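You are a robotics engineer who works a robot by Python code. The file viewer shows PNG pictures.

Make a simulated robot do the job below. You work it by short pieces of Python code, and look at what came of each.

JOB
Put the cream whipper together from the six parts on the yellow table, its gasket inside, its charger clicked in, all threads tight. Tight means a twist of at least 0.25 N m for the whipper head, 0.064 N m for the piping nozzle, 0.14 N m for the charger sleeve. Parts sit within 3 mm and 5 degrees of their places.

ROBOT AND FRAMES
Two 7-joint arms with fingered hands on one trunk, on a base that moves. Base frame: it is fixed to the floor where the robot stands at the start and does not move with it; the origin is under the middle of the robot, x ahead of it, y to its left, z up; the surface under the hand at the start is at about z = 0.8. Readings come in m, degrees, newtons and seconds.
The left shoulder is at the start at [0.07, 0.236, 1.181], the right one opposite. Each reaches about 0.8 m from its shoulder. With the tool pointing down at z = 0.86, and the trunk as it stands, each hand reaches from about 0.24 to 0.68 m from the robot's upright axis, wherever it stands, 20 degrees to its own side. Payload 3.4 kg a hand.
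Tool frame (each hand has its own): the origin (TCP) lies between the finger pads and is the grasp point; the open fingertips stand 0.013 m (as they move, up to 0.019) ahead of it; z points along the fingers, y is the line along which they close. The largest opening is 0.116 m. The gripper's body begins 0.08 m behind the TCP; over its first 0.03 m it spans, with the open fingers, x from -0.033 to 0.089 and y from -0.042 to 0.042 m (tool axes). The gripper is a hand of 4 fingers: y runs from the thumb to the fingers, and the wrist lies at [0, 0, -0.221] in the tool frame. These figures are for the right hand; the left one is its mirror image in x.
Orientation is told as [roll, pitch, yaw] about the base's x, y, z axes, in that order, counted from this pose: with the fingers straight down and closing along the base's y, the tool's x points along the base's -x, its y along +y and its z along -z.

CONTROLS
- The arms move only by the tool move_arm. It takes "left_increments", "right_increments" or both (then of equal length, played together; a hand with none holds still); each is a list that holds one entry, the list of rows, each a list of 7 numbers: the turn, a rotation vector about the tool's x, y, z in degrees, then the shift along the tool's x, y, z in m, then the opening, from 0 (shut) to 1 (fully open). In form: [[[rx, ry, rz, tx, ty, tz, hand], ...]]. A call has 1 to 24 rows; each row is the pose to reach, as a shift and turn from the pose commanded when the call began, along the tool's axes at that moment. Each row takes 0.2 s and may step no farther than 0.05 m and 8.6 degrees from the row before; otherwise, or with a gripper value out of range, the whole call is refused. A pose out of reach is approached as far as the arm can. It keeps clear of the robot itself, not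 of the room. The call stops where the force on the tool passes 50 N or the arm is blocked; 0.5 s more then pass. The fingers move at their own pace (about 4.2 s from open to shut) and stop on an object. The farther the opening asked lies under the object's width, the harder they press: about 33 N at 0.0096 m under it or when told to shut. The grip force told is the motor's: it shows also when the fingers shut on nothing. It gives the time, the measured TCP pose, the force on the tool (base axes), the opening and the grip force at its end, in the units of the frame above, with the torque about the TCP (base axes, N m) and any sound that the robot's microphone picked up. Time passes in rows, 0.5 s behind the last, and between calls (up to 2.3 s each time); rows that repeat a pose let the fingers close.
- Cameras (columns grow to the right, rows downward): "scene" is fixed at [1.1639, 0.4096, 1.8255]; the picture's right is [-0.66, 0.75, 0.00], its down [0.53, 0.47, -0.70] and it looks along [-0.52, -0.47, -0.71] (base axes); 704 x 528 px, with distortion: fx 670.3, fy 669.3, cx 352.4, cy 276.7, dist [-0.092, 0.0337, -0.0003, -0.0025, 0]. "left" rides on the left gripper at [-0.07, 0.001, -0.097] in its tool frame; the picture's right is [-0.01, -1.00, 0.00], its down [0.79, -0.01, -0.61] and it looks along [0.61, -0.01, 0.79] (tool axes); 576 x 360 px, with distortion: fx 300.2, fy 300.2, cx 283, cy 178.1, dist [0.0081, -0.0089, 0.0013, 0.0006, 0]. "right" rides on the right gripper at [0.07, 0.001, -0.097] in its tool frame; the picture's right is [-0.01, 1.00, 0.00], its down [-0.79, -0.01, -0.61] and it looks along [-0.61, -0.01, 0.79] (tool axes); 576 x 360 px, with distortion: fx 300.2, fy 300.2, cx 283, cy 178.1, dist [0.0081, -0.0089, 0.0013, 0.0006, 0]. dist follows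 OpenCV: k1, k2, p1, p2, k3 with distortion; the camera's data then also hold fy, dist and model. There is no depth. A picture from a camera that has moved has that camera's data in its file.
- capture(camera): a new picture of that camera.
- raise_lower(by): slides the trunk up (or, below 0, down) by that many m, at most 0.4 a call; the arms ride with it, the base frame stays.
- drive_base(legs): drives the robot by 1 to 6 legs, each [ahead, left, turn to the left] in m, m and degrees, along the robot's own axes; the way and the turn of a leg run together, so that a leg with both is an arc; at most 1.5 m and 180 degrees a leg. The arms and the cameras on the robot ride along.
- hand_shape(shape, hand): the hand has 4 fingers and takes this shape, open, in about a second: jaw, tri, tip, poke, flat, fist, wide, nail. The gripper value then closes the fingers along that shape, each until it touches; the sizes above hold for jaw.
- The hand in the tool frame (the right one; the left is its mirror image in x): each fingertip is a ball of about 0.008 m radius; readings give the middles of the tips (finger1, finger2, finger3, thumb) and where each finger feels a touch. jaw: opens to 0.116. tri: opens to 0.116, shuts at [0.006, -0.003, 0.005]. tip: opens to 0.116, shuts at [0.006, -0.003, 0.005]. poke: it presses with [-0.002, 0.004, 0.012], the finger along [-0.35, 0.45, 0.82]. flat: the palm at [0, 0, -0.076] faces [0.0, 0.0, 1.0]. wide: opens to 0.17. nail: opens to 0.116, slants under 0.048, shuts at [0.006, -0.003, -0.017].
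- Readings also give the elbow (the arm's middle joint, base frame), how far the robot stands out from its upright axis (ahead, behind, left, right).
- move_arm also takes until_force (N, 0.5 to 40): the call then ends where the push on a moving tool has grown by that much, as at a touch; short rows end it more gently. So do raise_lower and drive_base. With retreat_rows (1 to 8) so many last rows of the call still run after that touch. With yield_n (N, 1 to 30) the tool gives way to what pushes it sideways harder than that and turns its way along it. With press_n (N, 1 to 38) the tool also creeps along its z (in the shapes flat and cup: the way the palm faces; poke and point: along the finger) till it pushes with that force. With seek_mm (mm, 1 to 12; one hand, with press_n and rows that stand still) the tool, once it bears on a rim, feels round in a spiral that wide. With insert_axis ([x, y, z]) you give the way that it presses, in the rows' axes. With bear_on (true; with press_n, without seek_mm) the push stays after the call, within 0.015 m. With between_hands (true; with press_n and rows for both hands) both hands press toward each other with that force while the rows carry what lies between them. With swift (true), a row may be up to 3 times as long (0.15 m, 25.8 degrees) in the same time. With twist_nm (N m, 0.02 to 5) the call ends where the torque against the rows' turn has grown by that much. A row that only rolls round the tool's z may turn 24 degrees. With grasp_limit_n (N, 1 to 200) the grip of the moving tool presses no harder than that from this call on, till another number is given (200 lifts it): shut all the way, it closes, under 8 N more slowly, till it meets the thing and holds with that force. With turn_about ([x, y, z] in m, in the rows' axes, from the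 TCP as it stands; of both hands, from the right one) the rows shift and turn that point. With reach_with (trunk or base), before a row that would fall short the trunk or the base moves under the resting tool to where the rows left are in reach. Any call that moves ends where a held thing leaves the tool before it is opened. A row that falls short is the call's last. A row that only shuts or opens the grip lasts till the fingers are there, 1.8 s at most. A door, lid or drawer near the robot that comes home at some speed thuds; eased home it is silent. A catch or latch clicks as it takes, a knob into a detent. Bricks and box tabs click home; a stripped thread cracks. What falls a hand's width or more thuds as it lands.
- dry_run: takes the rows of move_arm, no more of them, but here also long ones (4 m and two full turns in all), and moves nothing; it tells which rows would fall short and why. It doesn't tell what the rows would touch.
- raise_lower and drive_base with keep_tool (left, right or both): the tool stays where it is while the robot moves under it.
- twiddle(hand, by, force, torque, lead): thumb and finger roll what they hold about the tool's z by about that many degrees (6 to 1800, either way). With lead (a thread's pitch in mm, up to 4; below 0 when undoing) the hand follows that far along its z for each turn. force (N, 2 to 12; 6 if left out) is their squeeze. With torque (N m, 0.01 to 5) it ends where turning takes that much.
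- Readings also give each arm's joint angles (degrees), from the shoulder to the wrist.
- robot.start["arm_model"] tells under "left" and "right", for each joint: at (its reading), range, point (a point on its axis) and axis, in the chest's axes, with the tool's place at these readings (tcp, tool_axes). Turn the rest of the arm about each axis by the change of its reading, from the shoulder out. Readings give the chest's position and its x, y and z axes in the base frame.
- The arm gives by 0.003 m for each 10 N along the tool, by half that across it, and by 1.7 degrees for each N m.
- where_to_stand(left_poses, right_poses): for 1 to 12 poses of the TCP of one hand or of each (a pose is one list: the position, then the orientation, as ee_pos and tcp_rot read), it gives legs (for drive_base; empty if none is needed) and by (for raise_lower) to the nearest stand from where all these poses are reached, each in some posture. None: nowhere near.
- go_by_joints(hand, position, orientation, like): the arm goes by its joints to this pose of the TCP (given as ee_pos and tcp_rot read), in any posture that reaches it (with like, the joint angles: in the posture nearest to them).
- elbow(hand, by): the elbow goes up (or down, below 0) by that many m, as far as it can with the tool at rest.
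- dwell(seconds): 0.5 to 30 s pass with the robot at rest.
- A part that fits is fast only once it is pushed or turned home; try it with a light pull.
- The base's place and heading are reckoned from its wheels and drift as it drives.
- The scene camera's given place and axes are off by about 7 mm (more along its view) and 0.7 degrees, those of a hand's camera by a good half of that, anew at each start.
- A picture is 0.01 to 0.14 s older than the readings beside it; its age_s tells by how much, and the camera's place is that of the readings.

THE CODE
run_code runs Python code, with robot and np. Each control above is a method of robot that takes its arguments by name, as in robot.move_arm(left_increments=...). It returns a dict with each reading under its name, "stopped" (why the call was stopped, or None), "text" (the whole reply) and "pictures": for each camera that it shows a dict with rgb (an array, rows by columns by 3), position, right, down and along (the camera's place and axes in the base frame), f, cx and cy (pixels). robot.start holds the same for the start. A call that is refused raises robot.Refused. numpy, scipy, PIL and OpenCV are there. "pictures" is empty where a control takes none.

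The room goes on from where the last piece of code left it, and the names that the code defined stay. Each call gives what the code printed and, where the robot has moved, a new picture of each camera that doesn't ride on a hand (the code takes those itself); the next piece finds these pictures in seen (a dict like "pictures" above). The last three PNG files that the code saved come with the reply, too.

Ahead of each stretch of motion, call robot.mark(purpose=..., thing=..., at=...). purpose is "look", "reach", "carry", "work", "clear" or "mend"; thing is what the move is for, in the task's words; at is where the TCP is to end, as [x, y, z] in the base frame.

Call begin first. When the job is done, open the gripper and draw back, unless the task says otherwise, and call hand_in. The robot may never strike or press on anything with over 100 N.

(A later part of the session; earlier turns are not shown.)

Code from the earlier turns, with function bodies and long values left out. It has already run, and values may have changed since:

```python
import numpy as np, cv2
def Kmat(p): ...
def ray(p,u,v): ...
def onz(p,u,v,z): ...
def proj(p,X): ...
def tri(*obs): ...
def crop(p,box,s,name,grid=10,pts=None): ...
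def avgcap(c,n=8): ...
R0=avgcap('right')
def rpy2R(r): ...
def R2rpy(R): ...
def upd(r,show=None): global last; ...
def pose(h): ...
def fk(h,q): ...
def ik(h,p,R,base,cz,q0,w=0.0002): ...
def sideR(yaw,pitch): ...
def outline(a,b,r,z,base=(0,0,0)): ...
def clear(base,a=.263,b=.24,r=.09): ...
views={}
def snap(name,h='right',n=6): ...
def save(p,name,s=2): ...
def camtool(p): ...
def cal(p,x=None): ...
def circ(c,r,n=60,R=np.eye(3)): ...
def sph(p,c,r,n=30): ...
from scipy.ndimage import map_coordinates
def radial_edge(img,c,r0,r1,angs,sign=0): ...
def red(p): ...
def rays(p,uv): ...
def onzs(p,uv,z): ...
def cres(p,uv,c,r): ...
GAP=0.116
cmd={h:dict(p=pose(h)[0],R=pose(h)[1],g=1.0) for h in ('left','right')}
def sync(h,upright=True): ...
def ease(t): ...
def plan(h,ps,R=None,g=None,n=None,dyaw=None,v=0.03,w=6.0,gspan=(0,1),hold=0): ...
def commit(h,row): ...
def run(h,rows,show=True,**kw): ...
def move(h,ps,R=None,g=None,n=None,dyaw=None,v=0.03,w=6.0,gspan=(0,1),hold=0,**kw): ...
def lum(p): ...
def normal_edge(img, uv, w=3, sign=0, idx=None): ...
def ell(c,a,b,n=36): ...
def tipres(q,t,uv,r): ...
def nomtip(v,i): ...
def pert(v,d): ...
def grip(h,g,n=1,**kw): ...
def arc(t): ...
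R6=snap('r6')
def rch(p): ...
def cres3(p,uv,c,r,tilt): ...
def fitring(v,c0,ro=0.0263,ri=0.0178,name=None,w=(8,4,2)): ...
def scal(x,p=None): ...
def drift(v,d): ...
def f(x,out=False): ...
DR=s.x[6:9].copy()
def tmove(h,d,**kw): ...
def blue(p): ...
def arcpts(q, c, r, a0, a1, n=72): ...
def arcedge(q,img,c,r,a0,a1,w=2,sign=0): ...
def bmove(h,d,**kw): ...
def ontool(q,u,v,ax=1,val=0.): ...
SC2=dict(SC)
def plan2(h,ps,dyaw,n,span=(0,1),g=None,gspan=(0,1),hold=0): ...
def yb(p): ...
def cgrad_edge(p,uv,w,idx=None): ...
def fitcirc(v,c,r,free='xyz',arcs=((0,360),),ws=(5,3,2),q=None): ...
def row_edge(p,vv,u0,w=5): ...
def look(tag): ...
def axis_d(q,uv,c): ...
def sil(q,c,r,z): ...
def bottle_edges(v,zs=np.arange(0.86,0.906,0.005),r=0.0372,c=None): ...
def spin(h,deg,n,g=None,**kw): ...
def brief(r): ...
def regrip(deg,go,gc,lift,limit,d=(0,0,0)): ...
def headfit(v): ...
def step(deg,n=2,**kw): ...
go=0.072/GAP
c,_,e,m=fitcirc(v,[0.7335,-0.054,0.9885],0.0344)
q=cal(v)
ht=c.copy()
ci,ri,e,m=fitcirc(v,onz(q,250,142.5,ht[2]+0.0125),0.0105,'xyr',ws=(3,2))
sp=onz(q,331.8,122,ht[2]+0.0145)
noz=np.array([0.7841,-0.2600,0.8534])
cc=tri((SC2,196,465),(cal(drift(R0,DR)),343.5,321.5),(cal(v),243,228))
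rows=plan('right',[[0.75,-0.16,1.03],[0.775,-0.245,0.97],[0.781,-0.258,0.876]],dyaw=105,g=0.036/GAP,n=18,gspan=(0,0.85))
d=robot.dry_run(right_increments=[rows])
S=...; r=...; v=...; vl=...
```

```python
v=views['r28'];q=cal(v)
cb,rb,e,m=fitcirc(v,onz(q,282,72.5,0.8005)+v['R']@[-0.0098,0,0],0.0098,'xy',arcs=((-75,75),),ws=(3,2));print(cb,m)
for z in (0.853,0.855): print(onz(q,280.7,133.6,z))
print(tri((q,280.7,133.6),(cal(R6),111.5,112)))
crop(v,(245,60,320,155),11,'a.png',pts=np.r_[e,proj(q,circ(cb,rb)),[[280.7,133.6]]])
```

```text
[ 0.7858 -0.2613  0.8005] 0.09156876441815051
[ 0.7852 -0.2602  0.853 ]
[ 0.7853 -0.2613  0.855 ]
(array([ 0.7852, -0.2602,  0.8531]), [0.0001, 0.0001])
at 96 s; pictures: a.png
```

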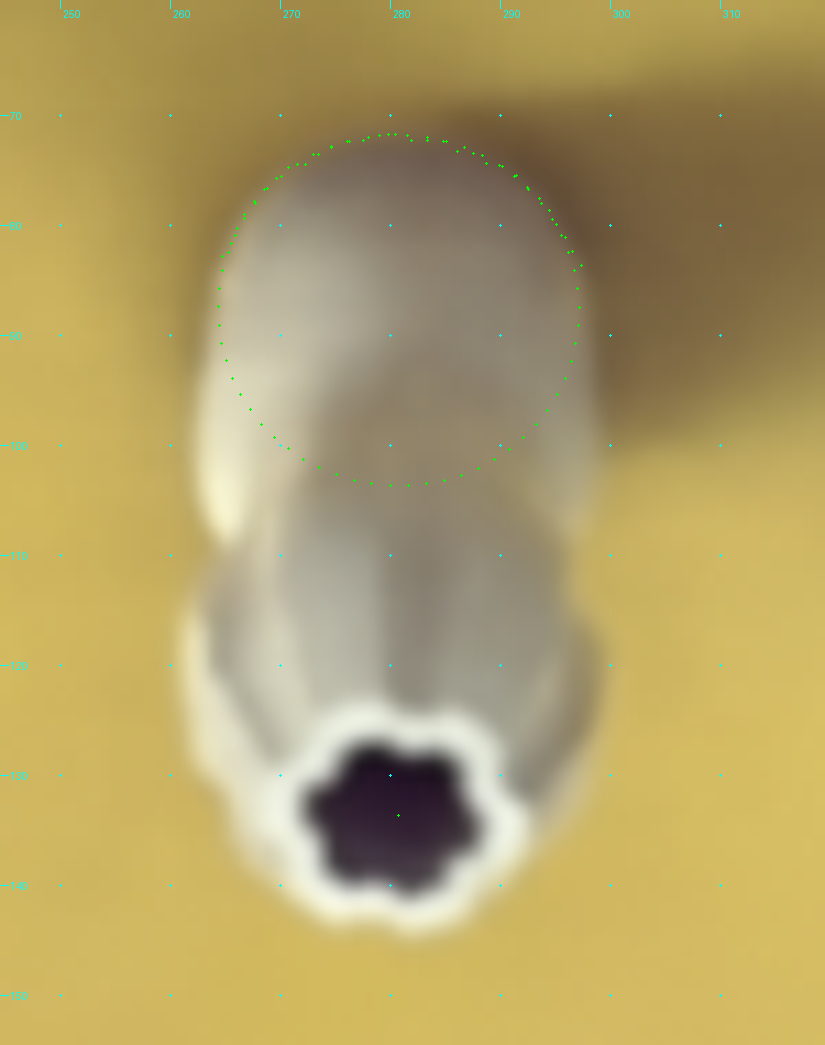

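```python
noz=np.array([0.7855,-0.2608,0.854])
p,R=pose('right');tgt=np.r_[noz[:2],0.8343]-R@[0.019,0.0005,0];d=tgt-p;print(d)
r=bmove('right',[[d[0]*0.9,d[1]*0.9,-0.012],d],g=0.027/GAP,n=7,gspan=(0.4,1))
v=snap('r29',n=4);q=cal(v)
pts=np.concatenate([proj(q,sph(q,q['tcp']+q['R']@t,0.0075)) for t in q['tips']])
crop(v,(220,40,360,220),6,'a.png',pts=pts);vl=snap('l29','left',3);crop(vl,(60,25,210,155),7,'b.png')
def nozfit(v,zb=None):
    q=cal(v);top=v['tcp']+v['R']@[0.019,0.0005,-0.02]
    u0=proj(q,top)[0];L=lum(v);yy,xx=np.mgrid[:L.shape[0],:L.shape[1]]
    for rad in (17,13,13):
        m=(xx-u0[0])**2+(yy-u0[1])**2<rad**2;w=(L<(np.percentile(L[m],5)+np.percentile(L[m],95))/2)&m
        from scipy.ndimage import label
        lb,n=label(w);k=np.argmax(np.bincount(lb.ravel())[1:])+1;w=lb==k
        u0=np.array([xx[w].mean(),yy[w].mean()])
    return u0
u=nozfit(v);X=onz(q,*u,0.8538);print(u,X,v['R'].T@(X-v['tcp']))
```

```text
[ 0.0016  0.0159 -0.0414]
t: 97.7
right_ee_pos: [0.7815, -0.241, 0.8351]
right_tcp_rot: [0.0, -0.3, 99.8]
right_contact_force: [-0.3, -0.2, 1.0]
right_ft_torque: [-0.01, 0.0, 0.02]
right_finger_gap: 0.0255
right_grip_force: 0.1
right_shape: tri
right_fingertips: [[0.0194, 0.0211, 0.0048], [-0.019, 0.0209, 0.0056], [-0.0185, -0.0205, 0.0048], [0.0184, -0.0215, 0.005]]
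right_joint angles: [65.5, 55.0, -74.6, 71.8, -101.5, 80.8, 33.2]
right_elbow: [0.5411, -0.4254, 1.111]
right joints allow a turn about the tool's z of: [140.0, -200.0]
trunk travel left (down, up): [-0.685, 0.255]
robot x, y, heading: [0.1295, -0.137, 27.1]
chest position: [0.1319, -0.137, 1.1781]
[290.4804 153.2486] [ 0.7845 -0.2599  0.8538] [ 0.0191  0.0003 -0.0188]
at 98 s; pictures: scene, a.png, b.png
```

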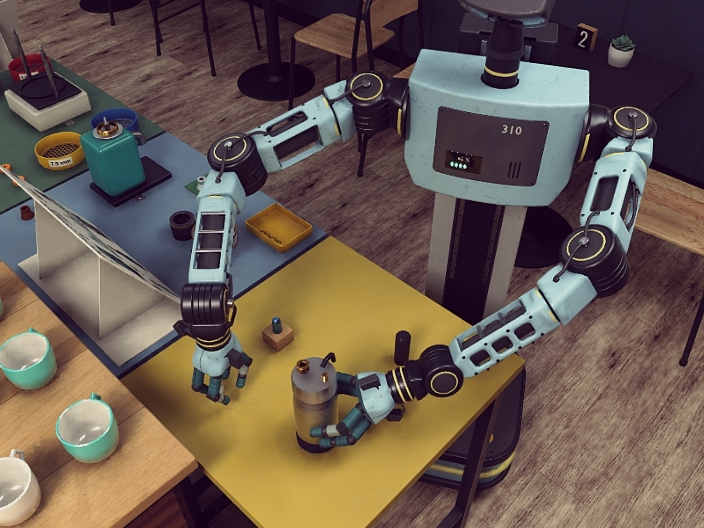

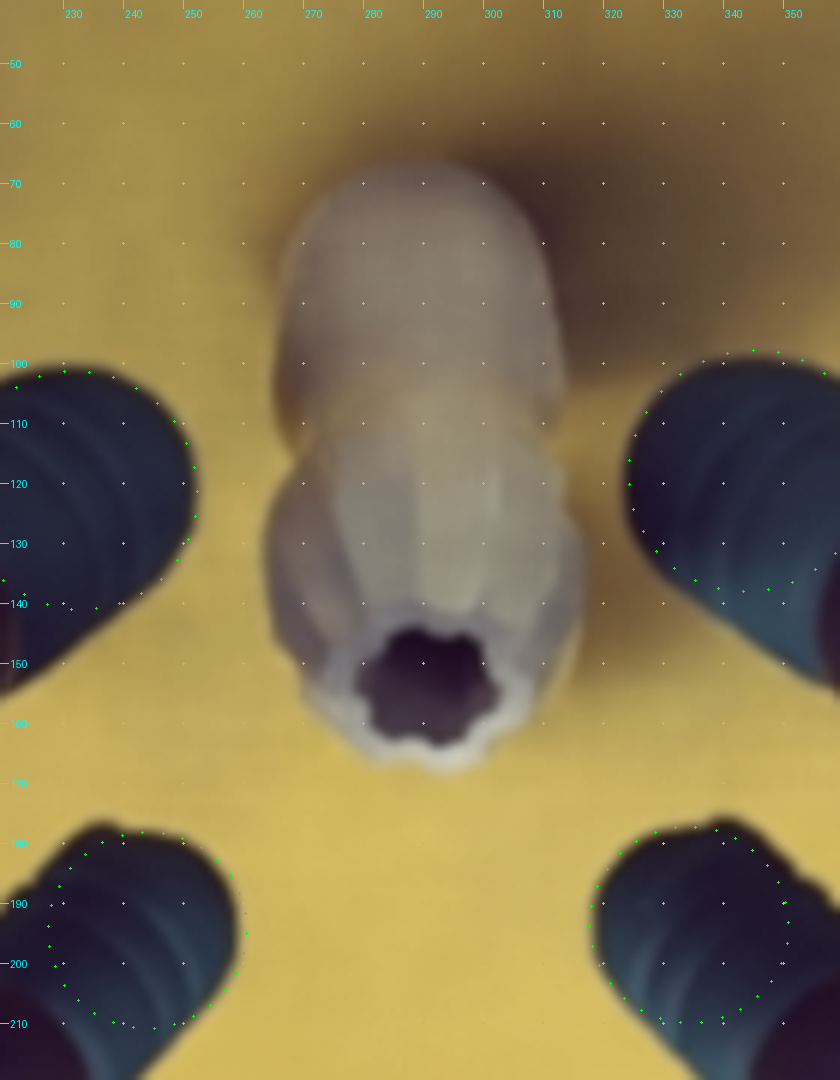

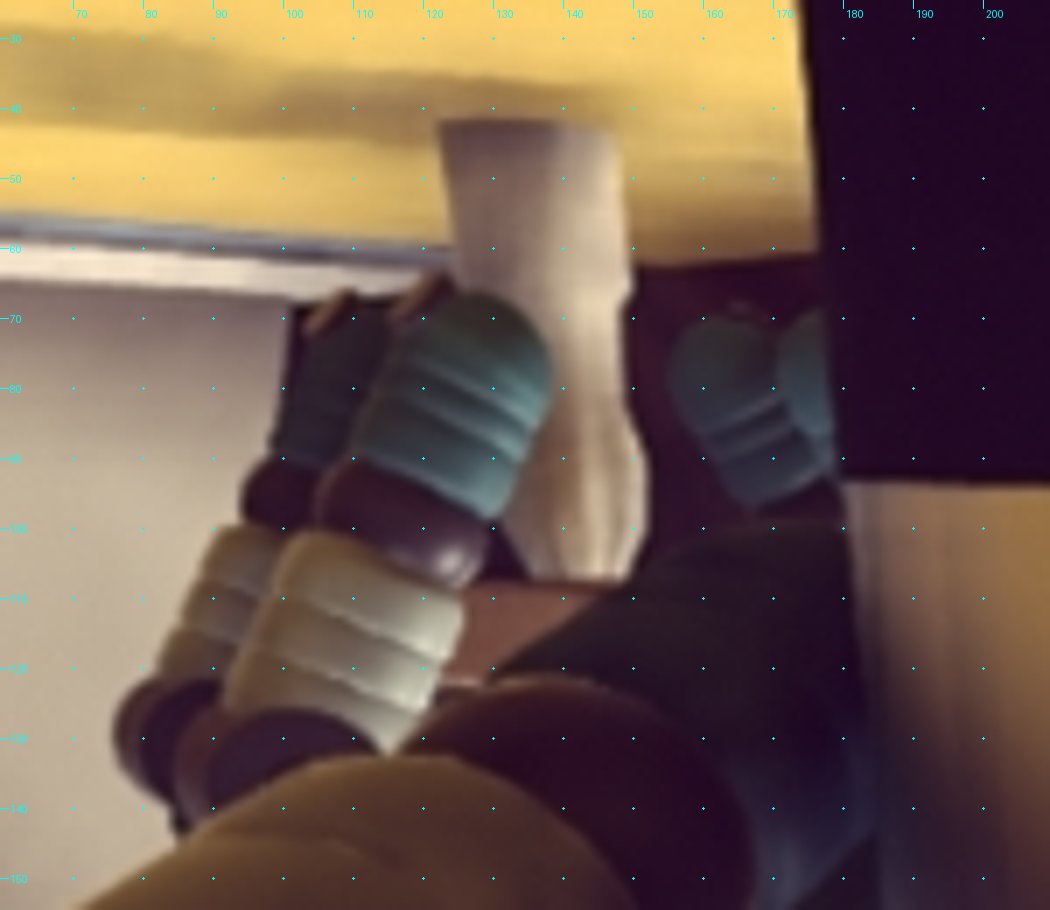

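```python
r=grip('right',0.0095/GAP,grasp_limit_n=3.5)
v=snap('r30',n=3);u=nozfit(v);print(u)
if np.linalg.norm(u-[290.5,153.2])<6:
    robot.mark(purpose='carry',thing='piping nozzle',at=[0.74,-0.047,1.028])
    r=tmove('right',[0,0,-0.012],n=3)
    v=snap('r31',n=4);u=nozfit(v);print(u)
crop(v,(220,40,360,220),6,'a.png');vl=snap('l31','left',3);crop(vl,(60,25,210,155),7,'b.png')
```

```text
t: 98.6
right_ee_pos: [0.7815, -0.2411, 0.8351]
right_tcp_rot: [0.0, -0.2, 99.8]
right_contact_force: [-0.4, 0.2, -0.7]
right_mean force: [-0.06, -0.06, -0.17]
right_ft_torque: [-0.02, 0.01, -0.01]
right_finger_gap: 0.0146
right_grip_force: 3.2
right_shape: tri
right_fingertips: [[0.0192, 0.0147, 0.0038], [-0.0187, 0.0131, 0.0028], [-0.0195, -0.013, 0.0037], [0.0192, -0.0138, 0.0037]]
right_touch: [[0.0179, 0.009, 0.0038], -, -, [0.0186, -0.0084, 0.004]]
right_joint angles: [65.5, 55.0, -74.6, 71.8, -101.6, 80.8, 33.2]
right_elbow: [0.5411, -0.4254, 1.111]
right joints allow a turn about the tool's z of: [140.0, -200.0]
trunk travel left (down, up): [-0.685, 0.255]
robot x, y, heading: [0.1295, -0.137, 27.1]
chest position: [0.1319, -0.1369, 1.1781]
[293.4479 154.1831]
t: 99.5
right_ee_pos: [0.7822, -0.2425, 0.8456]
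right_tcp_rot: [0.0, -0.3, 99.8]
right_contact_force: [0.7, 0.1, 0.5]
right_ft_torque: [-0.03, -0.02, -0.04]
right_finger_gap: 0.0134
right_grip_force: 3.9
right_shape: tri
right_fingertips: [[0.0191, 0.0145, 0.005], [-0.0187, 0.0104, 0.0033], [-0.0192, -0.011, 0.0032], [0.0192, -0.0138, 0.0037]]
right_touch: [[0.0186, 0.0091, 0.0045], -, -, [0.0188, -0.0076, 0.0037]]
right_joint angles: [66.4, 55.8, -74.2, 73.1, -101.3, 82.2, 33.6]
right_elbow: [0.5391, -0.4259, 1.1139]
right joints allow a turn about the tool's z of: [140.0, -200.0]
trunk travel left (down, up): [-0.685, 0.255]
robot x, y, heading: [0.1295, -0.137, 27.1]
chest position: [0.1319, -0.137, 1.1781]
[293.2934 154.3647]
at 100 s; pictures: scene, a.png, b.png
```

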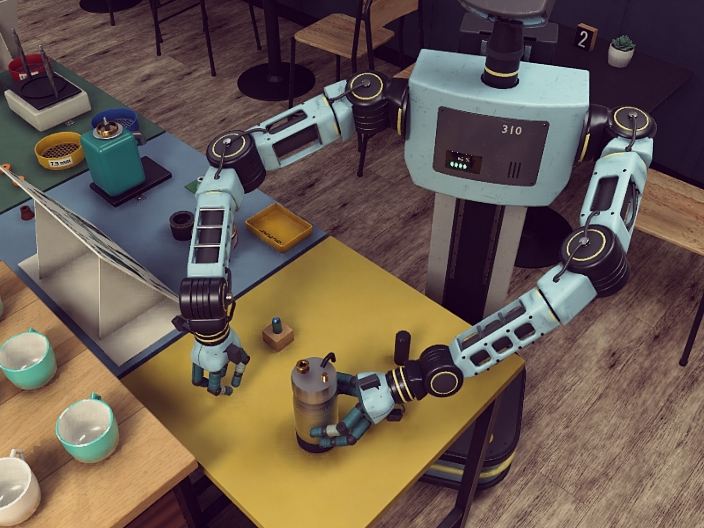

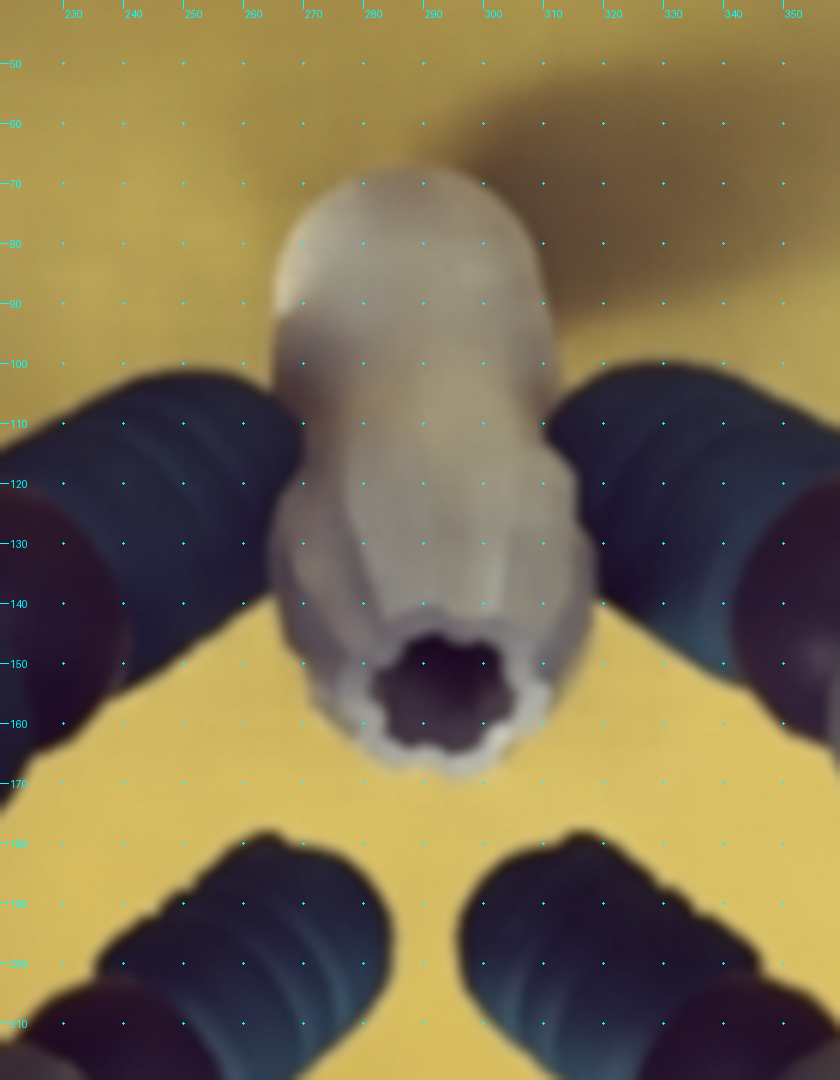

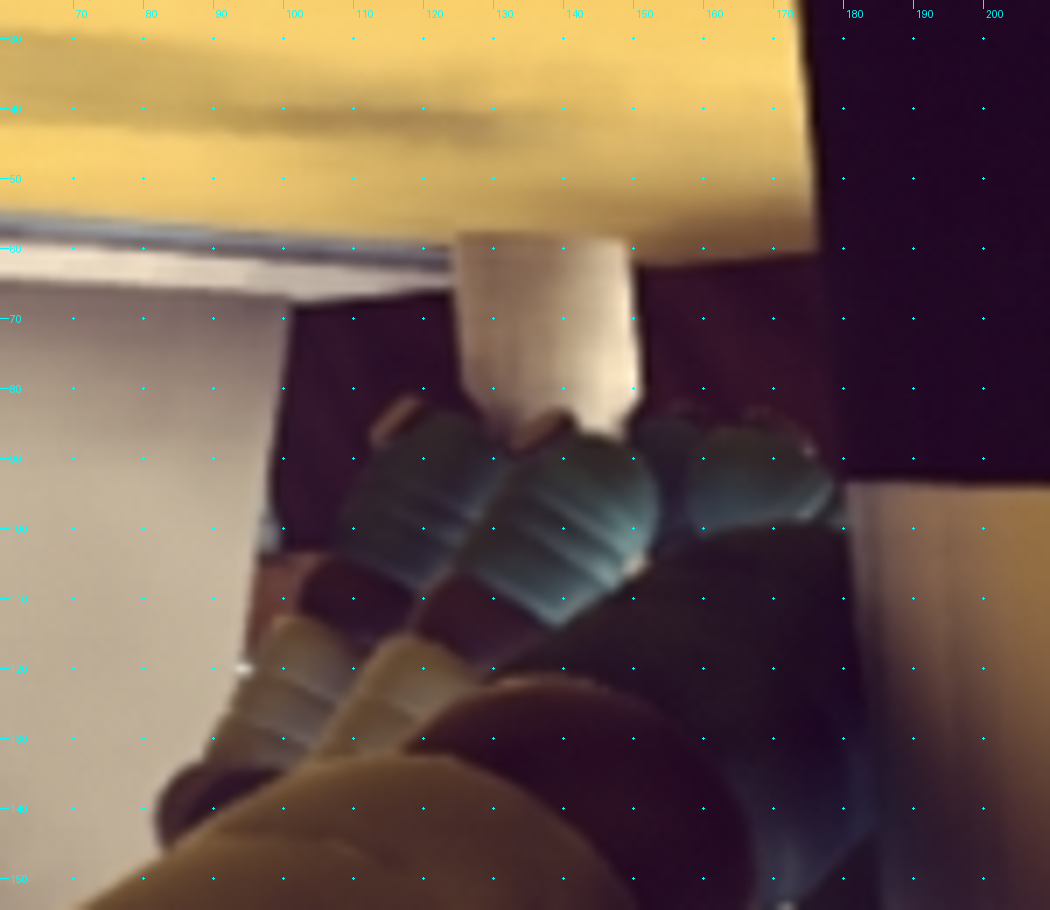

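```python
yaw0=R2rpy(cmd['right']['R'])[2];Rt=rpy2R([0,0,-50]);tg=np.r_[sp[:2],1.063]-Rt@[0.019,0,0];print(tg)
rows=plan2('right',[[0.779,-0.235,0.93],[0.765,-0.18,1.045],[0.75,-0.10,1.072],tg],310-yaw0,20,span=(0.05,1))
d=robot.dry_run(right_increments=[rows]);print(d['text'])
if 'fall short' not in d['text']:
    r=run('right',rows,swift=True)
    v=snap('r32',n=5);u=nozfit(v);print(u);S=avgcap('scene',5);views['s32']=S
    crop(v,(200,10,380,200),6,'a.png');crop(S,(270,310,370,410),10,'c.png')
```

```text
[ 0.7394 -0.048   1.063 ]
every row is in reach
right fingertips at the last pose, as now bent (base frame): [[0.737, -0.024, 1.057], [0.758, -0.056, 1.059], [0.742, -0.069, 1.059], [0.715, -0.043, 1.058]]
t: 104.3
right_ee_pos: [0.7381, -0.0475, 1.0623]
right_tcp_rot: [0.0, 0.4, -49.6]
right_contact_force: [0.2, -0.1, 0.2]
right_ft_torque: [-0.01, 0.0, -0.01]
right_finger_gap: 0.0134
right_grip_force: 3.6
right_shape: tri
right_fingertips: [[0.0191, 0.0145, 0.005], [-0.0187, 0.0104, 0.0033], [-0.0192, -0.011, 0.0032], [0.0192, -0.0138, 0.0037]]
right_touch: [[0.0184, 0.0088, 0.004], -, -, [0.0194, -0.0077, 0.0036]]
right_joint angles: [95.2, 28.6, -78.0, 63.2, -92.4, 104.6, -158.5]
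right_elbow: [0.5695, -0.2958, 1.2092]
right joints allow a turn about the tool's z of: [330.0, -10.0]
trunk travel left (down, up): [-0.685, 0.255]
robot x, y, heading: [0.1295, -0.137, 27.1]
chest position: [0.1316, -0.1353, 1.18]
[293.3819 154.8601]
at 104 s; pictures: scene, a.png, c.png
```

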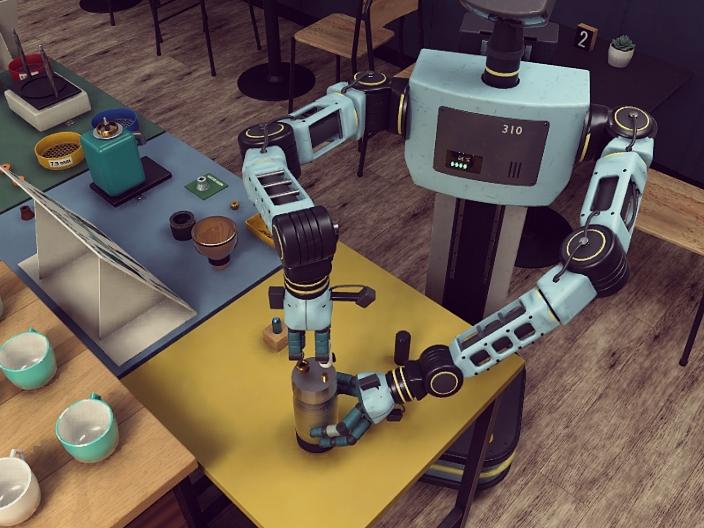

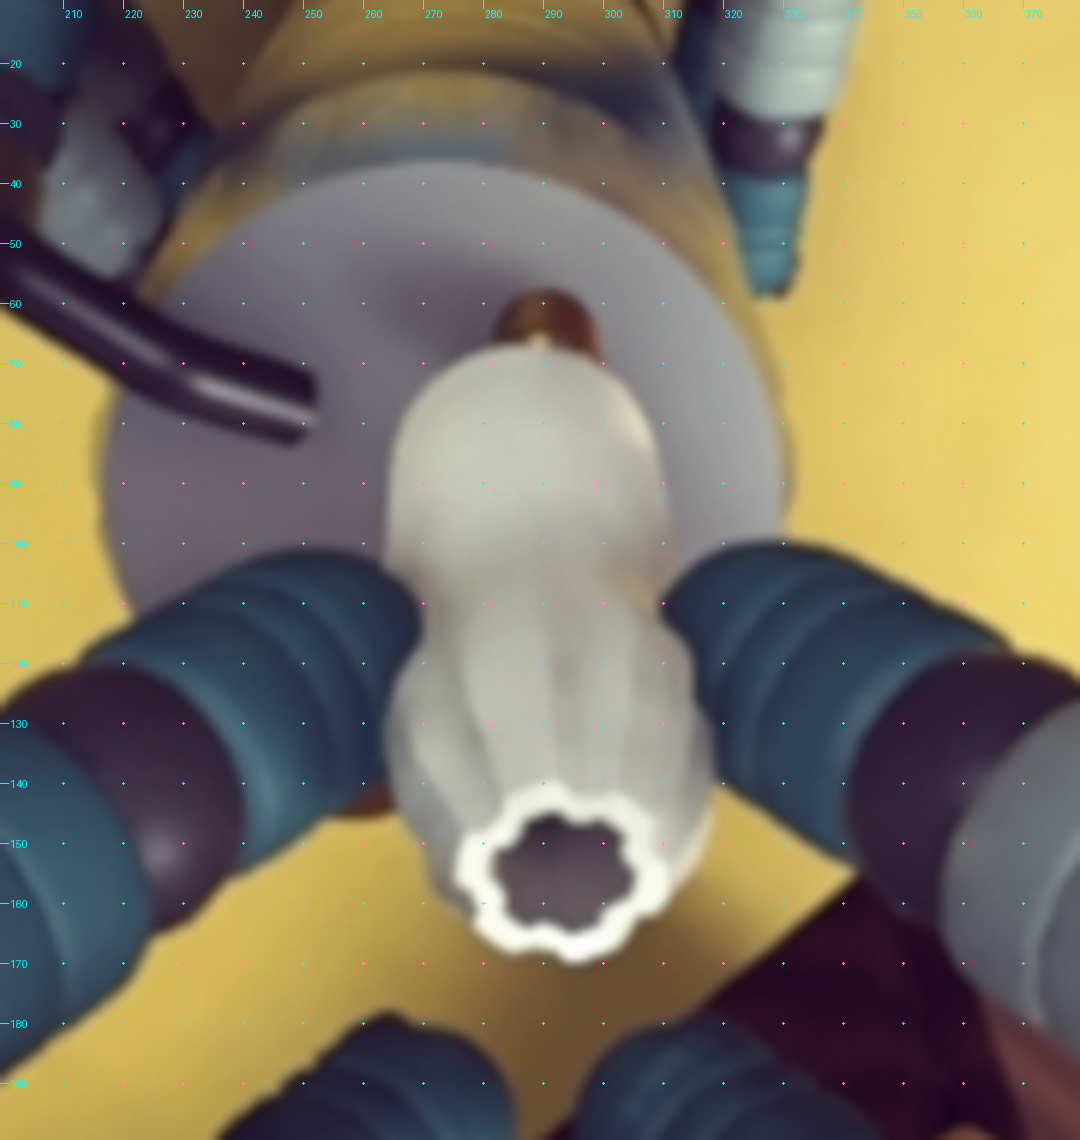

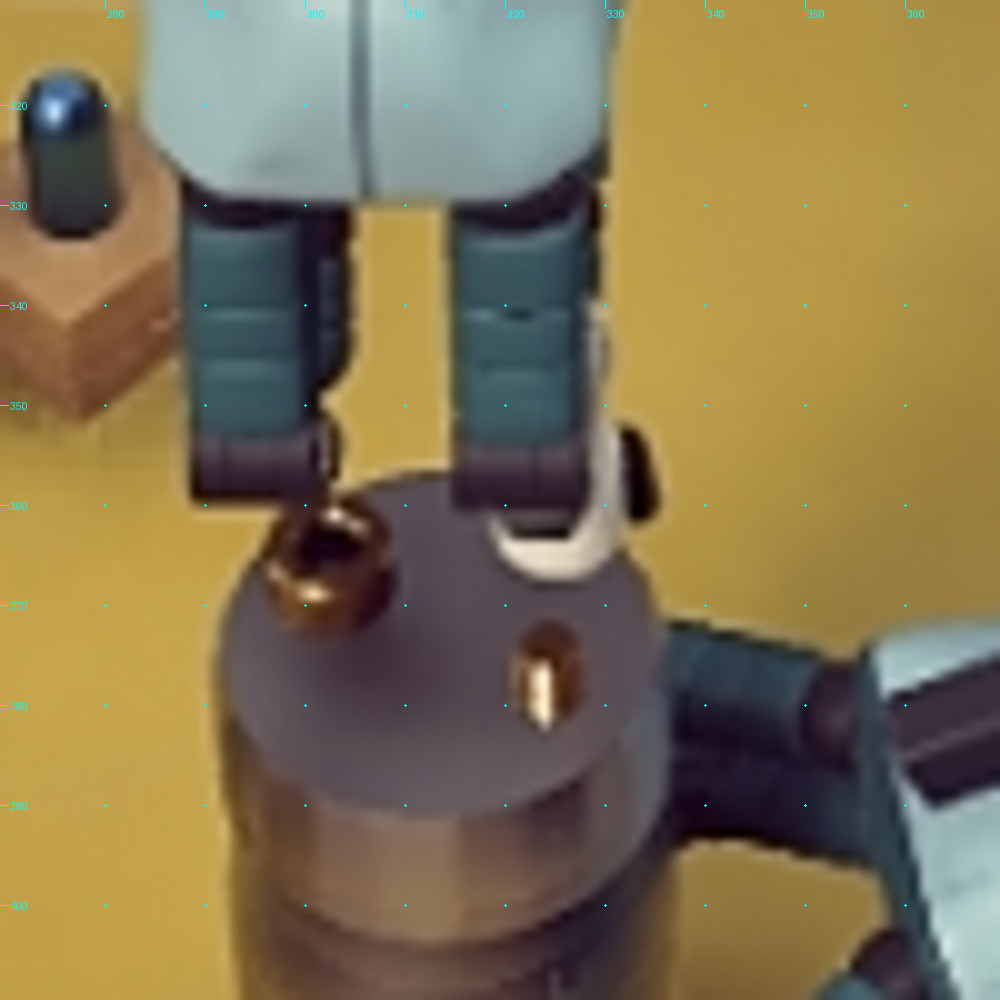

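```python
v=views['r32'];q=cal(v);S=views['s32']
c,_,e0,m=fitcirc(v,ht,0.0344,'xyz',arcs=((-110,100),));print('head',c,m,ht)
zt=0.9875
c,_,e0,m=fitcirc(v,np.r_[ht[:2],zt],0.0344,'xyr',arcs=((-110,100),));print('head',c,_,m)
cs,rs,e1,m=fitcirc(v,np.r_[sp[:2],zt],0.0047,'xy',arcs=((-70,70),),ws=(4,2,2));print('spout',cs,m,cs-c,np.linalg.norm(cs-c))
cn,rn,e2,m=fitcirc(v,v['tcp']+v['R']@[0.019,0,0.035],0.0098,'xy',arcs=((-75,75),),ws=(3,2));print('nozzle base',cn,v['R'].T@(cn-v['tcp']))
v29=views['r29'];c29=fitcirc(v29,v29['tcp']+v29['R']@[0.019,0,0.035],0.0098,'xy',arcs=((-75,75),),ws=(3,2))[0];print('when upright',v29['R'].T@(c29-v29['tcp']))
top=onz(q,*nozfit(v),cn[2]+0.0538);print('top',top,v['R'].T@(top-v['tcp']),np.degrees((top-cn)[:2]/0.0538))
print('needed (tool)',v['R'].T@np.r_[(cs-cn)[:2],0])
print(proj(SC2,[cn,np.r_[cs[:2],zt+0.007]]))
crop(v,(240,30,340,110),10,'a.png',pts=np.r_[e0,e1,e2])
```

```text
head [ 0.7319 -0.0536  0.9877] 0.06562954559227036 [ 0.7321 -0.0541  0.9866]
head [ 0.7319 -0.0536  0.9875] 0.03441498156569517 0.06149493551007787
spout [ 0.7276 -0.0329  0.9875] 0.054844993730478186 [-0.0043  0.0207  0.    ] 0.021171496721460126
nozzle base [ 0.7247 -0.0326  1.0274] [ 0.0198 -0.0005  0.035 ]
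when upright [0.02   0.0002 0.035 ]
top [ 0.7272 -0.0328  1.0812] [ 0.0184  0.0012 -0.0188] [ 2.643 -0.18 ]
needed (tool) [-0.0021  0.002  -0.    ]
[[325.7017 362.9066]
 [324.8719 377.0557]]
at 104 s; pictures: a.png
```

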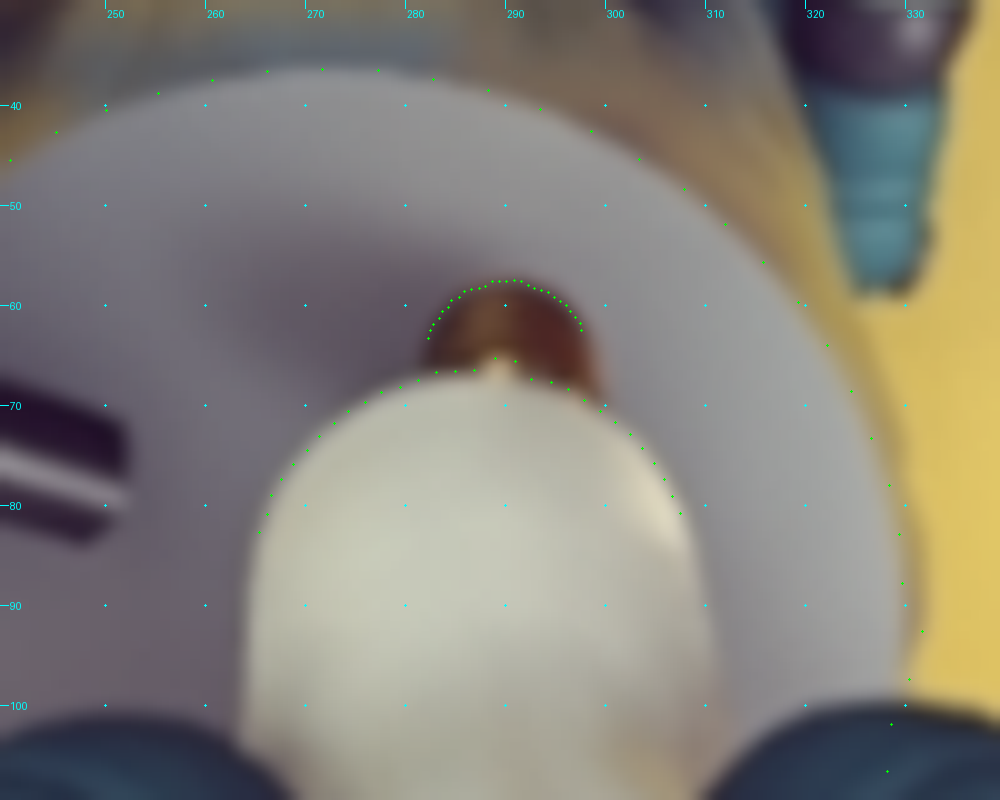

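```python
spo=cs-c
r=tmove('right',[[-0.0017,0.0018,0.010],[-0.0019,0.002,0.0215]],n=5,show=False);brief(r)
def nozcheck(tag):
    v=snap(tag,n=4);q=cal(v)
    c,rr,e0,m=fitcirc(v,np.r_[ht[:2],zt],0.0344,'xyz',arcs=((-95,95),));print('head',c,m)
    cn,rn,e2,m=fitcirc(v,v['tcp']+v['R']@[0.019,0,0.035],0.0098,'xy',arcs=((-75,75),),ws=(4,2));print('nozzle base',cn,v['R'].T@(cn-v['tcp']),nozfit(v))
    nd=v['R'].T@np.r_[(c+spo-cn)[:2],0];print('needed',nd)
    S=avgcap('scene',4);crop(v,(200,10,380,200),6,'a.png',pts=np.r_[e0,e2]);crop(S,(290,340,350,400),14,'c.png');return nd
nd=nozcheck('r33')
```

```text
t: 105.6
left_ee_pos: [0.7296, -0.0522, 0.8686]
left_tcp_rot: [-0.1, 69.1, 141.7]
left_contact_force: [0.4, -0.4, 0.7]
left_ft_torque: [0.15, 0.12, -0.01]
left_grip_force: 13.6
right_ee_pos: [0.7406, -0.0482, 1.0411]
right_tcp_rot: [0.1, 0.3, -49.6]
right_contact_force: [0.1, -0.6, 0.2]
right_ft_torque: [-0.04, 0.02, 0.0]
right_finger_gap: 0.0134
right_grip_force: 3.6
right_fingertips: [[0.0191, 0.0145, 0.005], [-0.0187, 0.0104, 0.0033], [-0.0192, -0.011, 0.0032], [0.0192, -0.0138, 0.0037]]
right_touch: [[0.0186, 0.0085, 0.0046], -, -, [0.0186, -0.0087, 0.004]]
right_joint angles: [93.2, 29.1, -78.7, 63.8, -93.2, 102.4, -158.6]
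right joints allow a turn about the tool's z of: [330.0, -10.0]
head [ 0.7318 -0.0541  0.9876] 0.07239117107235224
nozzle base [ 0.7273 -0.0334  1.0062] [ 0.0197 -0.0006  0.035 ] [293.3819 154.8601]
needed [-0.0001  0.0002 -0.    ]
at 106 s; pictures: scene, a.png, c.png
```

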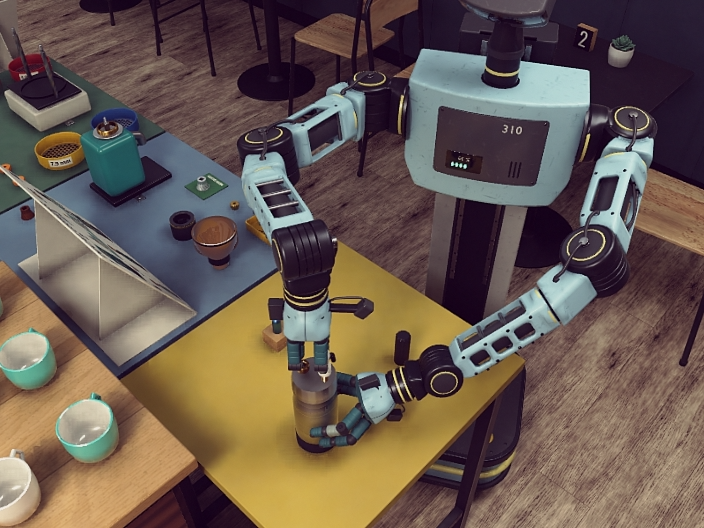

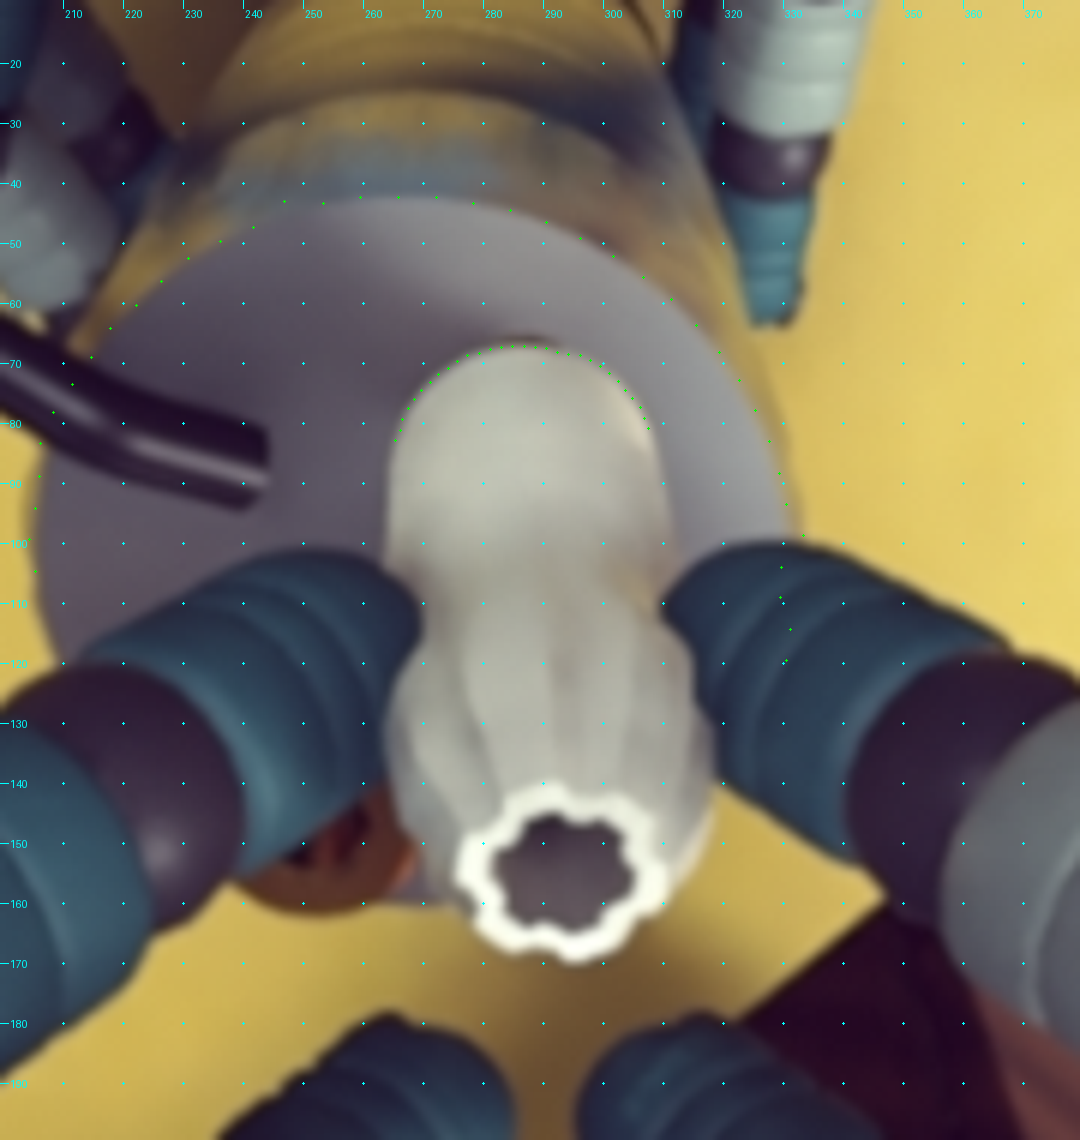

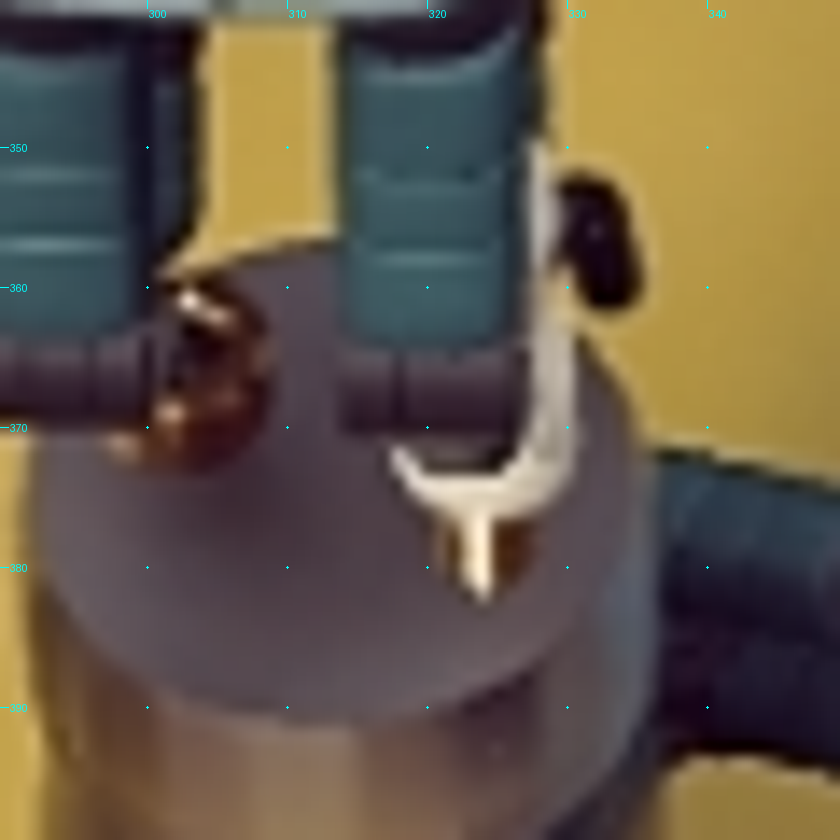

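```python
r=tmove('right',[0,0.0001,0.016],n=10,until_force=1.8,show=False);brief(r)
nd=nozcheck('r34')
```

```text
t: 108.0
left_ee_pos: [0.7295, -0.0522, 0.8686]
left_tcp_rot: [-0.2, 69.1, 141.6]
left_contact_force: [0.0, -0.1, 0.8]
left_ft_torque: [0.21, 0.12, 0.0]
left_grip_force: 13.5
right_ee_pos: [0.7405, -0.0484, 1.0247]
right_tcp_rot: [0.2, 0.3, -49.6]
right_contact_force: [1.6, 0.5, 0.7]
right_ft_torque: [0.04, -0.04, -0.04]
right_finger_gap: 0.0132
right_grip_force: 3.9
right_fingertips: [[0.0191, 0.0142, 0.0045], [-0.0187, 0.0104, 0.0033], [-0.0192, -0.011, 0.0032], [0.0192, -0.0138, 0.0037]]
right_touch: [[0.0178, 0.0077, 0.0038], -, -, [0.0186, -0.0078, 0.0037]]
right_joint angles: [91.6, 29.9, -79.1, 65.2, -93.7, 100.8, -158.1]
right joints allow a turn about the tool's z of: [330.0, -10.0]
head [ 0.7324 -0.0541  0.9865] 0.06672690599011932
nozzle base [ 0.728  -0.0333  0.9898] [0.0194 0.0001 0.035 ] [291.0406 154.6957]
needed [-0.0001  0.0001 -0.    ]
at 108 s; pictures: scene, a.png, c.png
```

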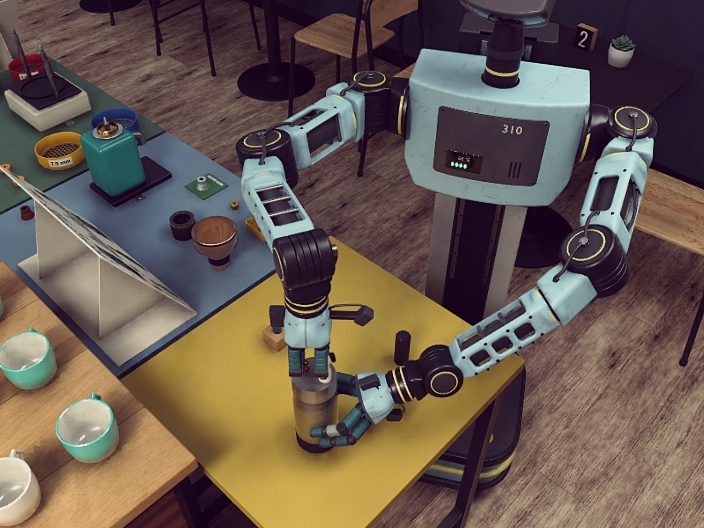

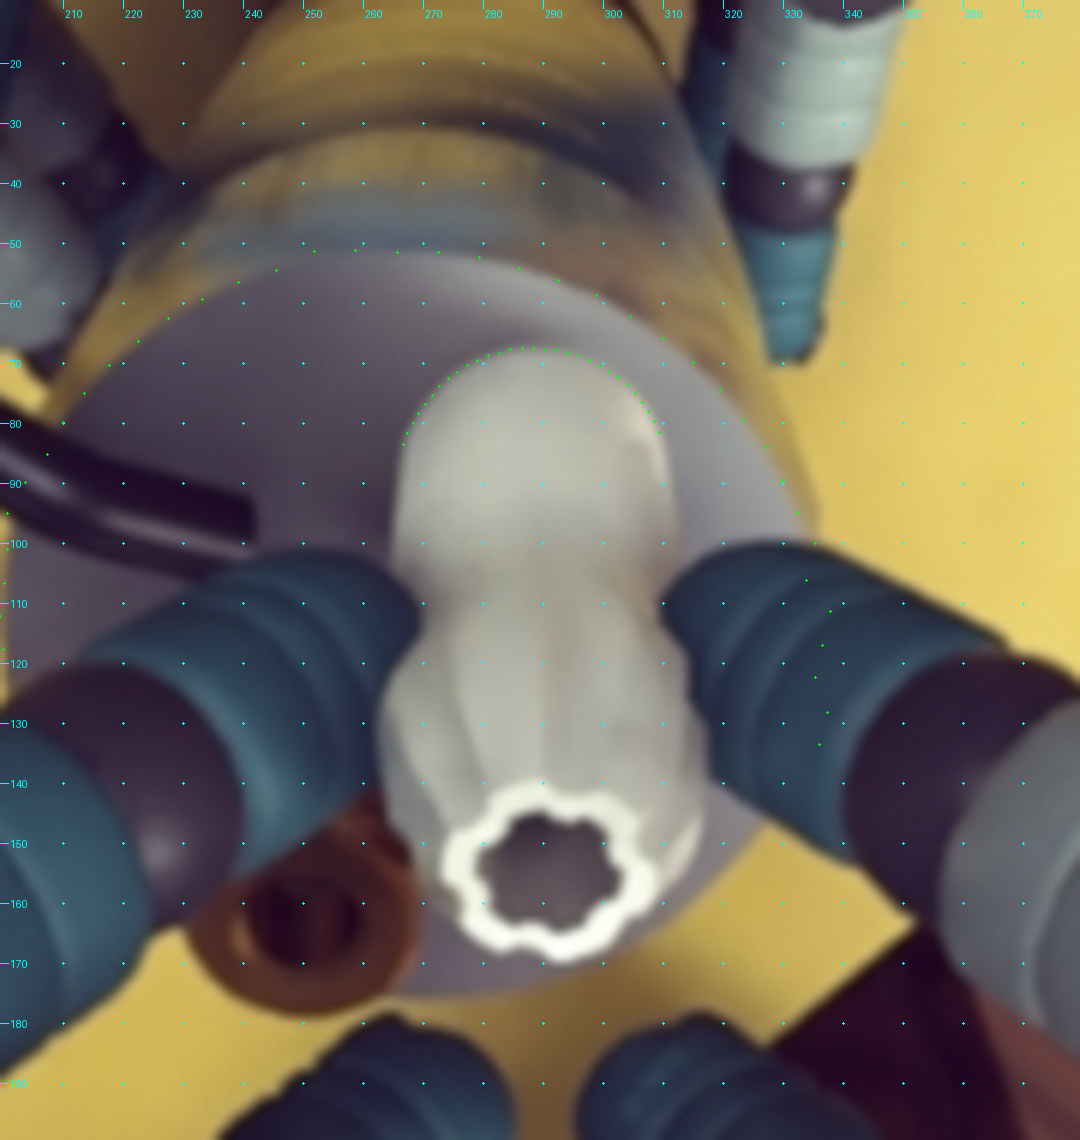

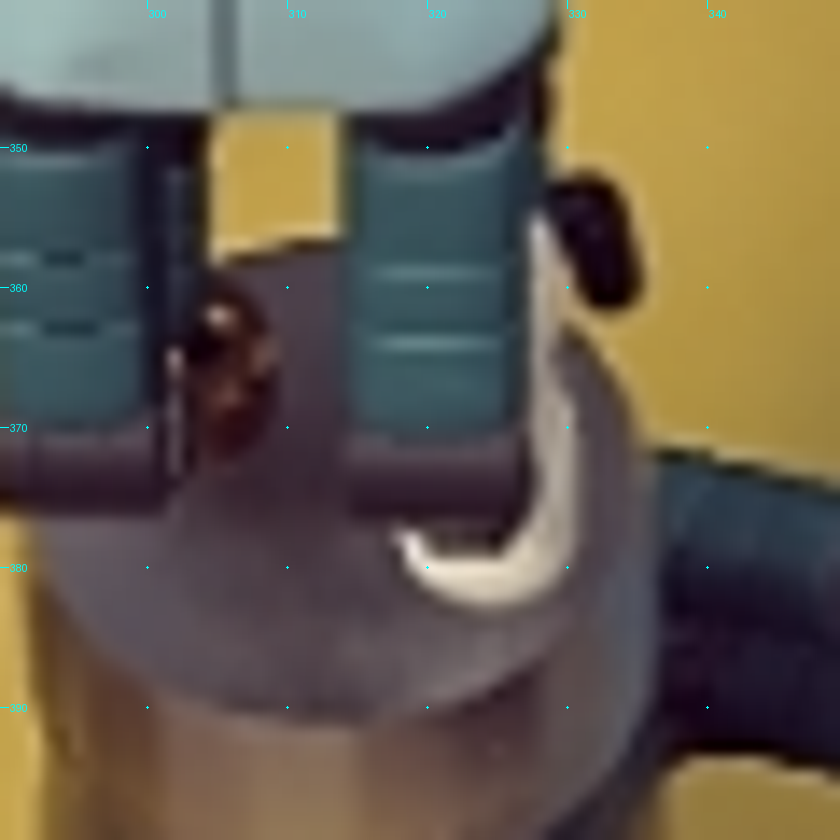

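```python
def starang(v):
    q=cal(v);u=nozfit(v);z=v['tcp'][2]+0.0188;c=onz(q,*u,z);t=np.linspace(0,2*np.pi,120,endpoint=False);a=0
    for r_ in (0.0031,0.0035,0.0039):
        P=c+np.stack([r_*np.cos(t),r_*np.sin(t),0*t],1)@v['R'].T;uv=proj(q,P);a=a+map_coordinates(lum(v),[uv[:,1],uv[:,0]],order=1)
    return round(np.degrees(np.angle(np.sum(a*np.exp(6j*t))))/6,1),u
def axisT(r,o):
    R=rpy2R(r['right_tcp_rot']);return round(r['right_ft_torque'][2]-np.cross(R@np.array(o),r['right_contact_force'])[2],3)
print(starang(views['r34']))
robot.mark(purpose='work',thing='piping nozzle',at=[0.7405,-0.0484,1.022])
NA=[0.019,0.0,0.0]
r=spin('right',160,20,press_n=1.5,twist_nm=0.09,turn_about=NA)
v=snap('r35',n=4);print(starang(v),axisT(r,NA));crop(v,(200,10,380,200),6,'a.png');S=avgcap('scene',4);crop(S,(290,340,350,400),14,'c.png')
```

```text
(np.float64(12.2), array([291.0406, 154.6957]))
t: 112.6
left_ee_pos: [0.7295, -0.0524, 0.8686]
left_tcp_rot: [-0.1, 69.1, 141.6]
left_contact_force: [0.6, 0.5, 0.8]
left_ft_torque: [0.16, 0.17, -0.01]
left_grip_force: 13.6
right_ee_pos: [0.7115, -0.0242, 1.0243]
right_tcp_rot: [0.0, 0.0, 150.4]
right_contact_force: [-0.4, 0.9, 0.1]
right_ft_torque: [0.01, -0.03, 0.01]
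right_finger_gap: 0.0133
right_grip_force: 3.5
right_fingertips: [[0.0191, 0.0142, 0.0045], [-0.0187, 0.0104, 0.0033], [-0.0192, -0.011, 0.0032], [0.0179, -0.0141, 0.0036]]
right_touch: [[0.017, 0.0086, 0.0045], -, -, [0.0192, -0.0089, 0.0038]]
right_joint angles: [89.6, 27.7, -76.1, 69.6, -95.4, 102.6, 8.0]
right joints allow a turn about the tool's z of: [160.0, -180.0]
(np.float64(9.7), array([287.912, 154.416])) -0.001
at 113 s; pictures: scene, a.png, c.png
```

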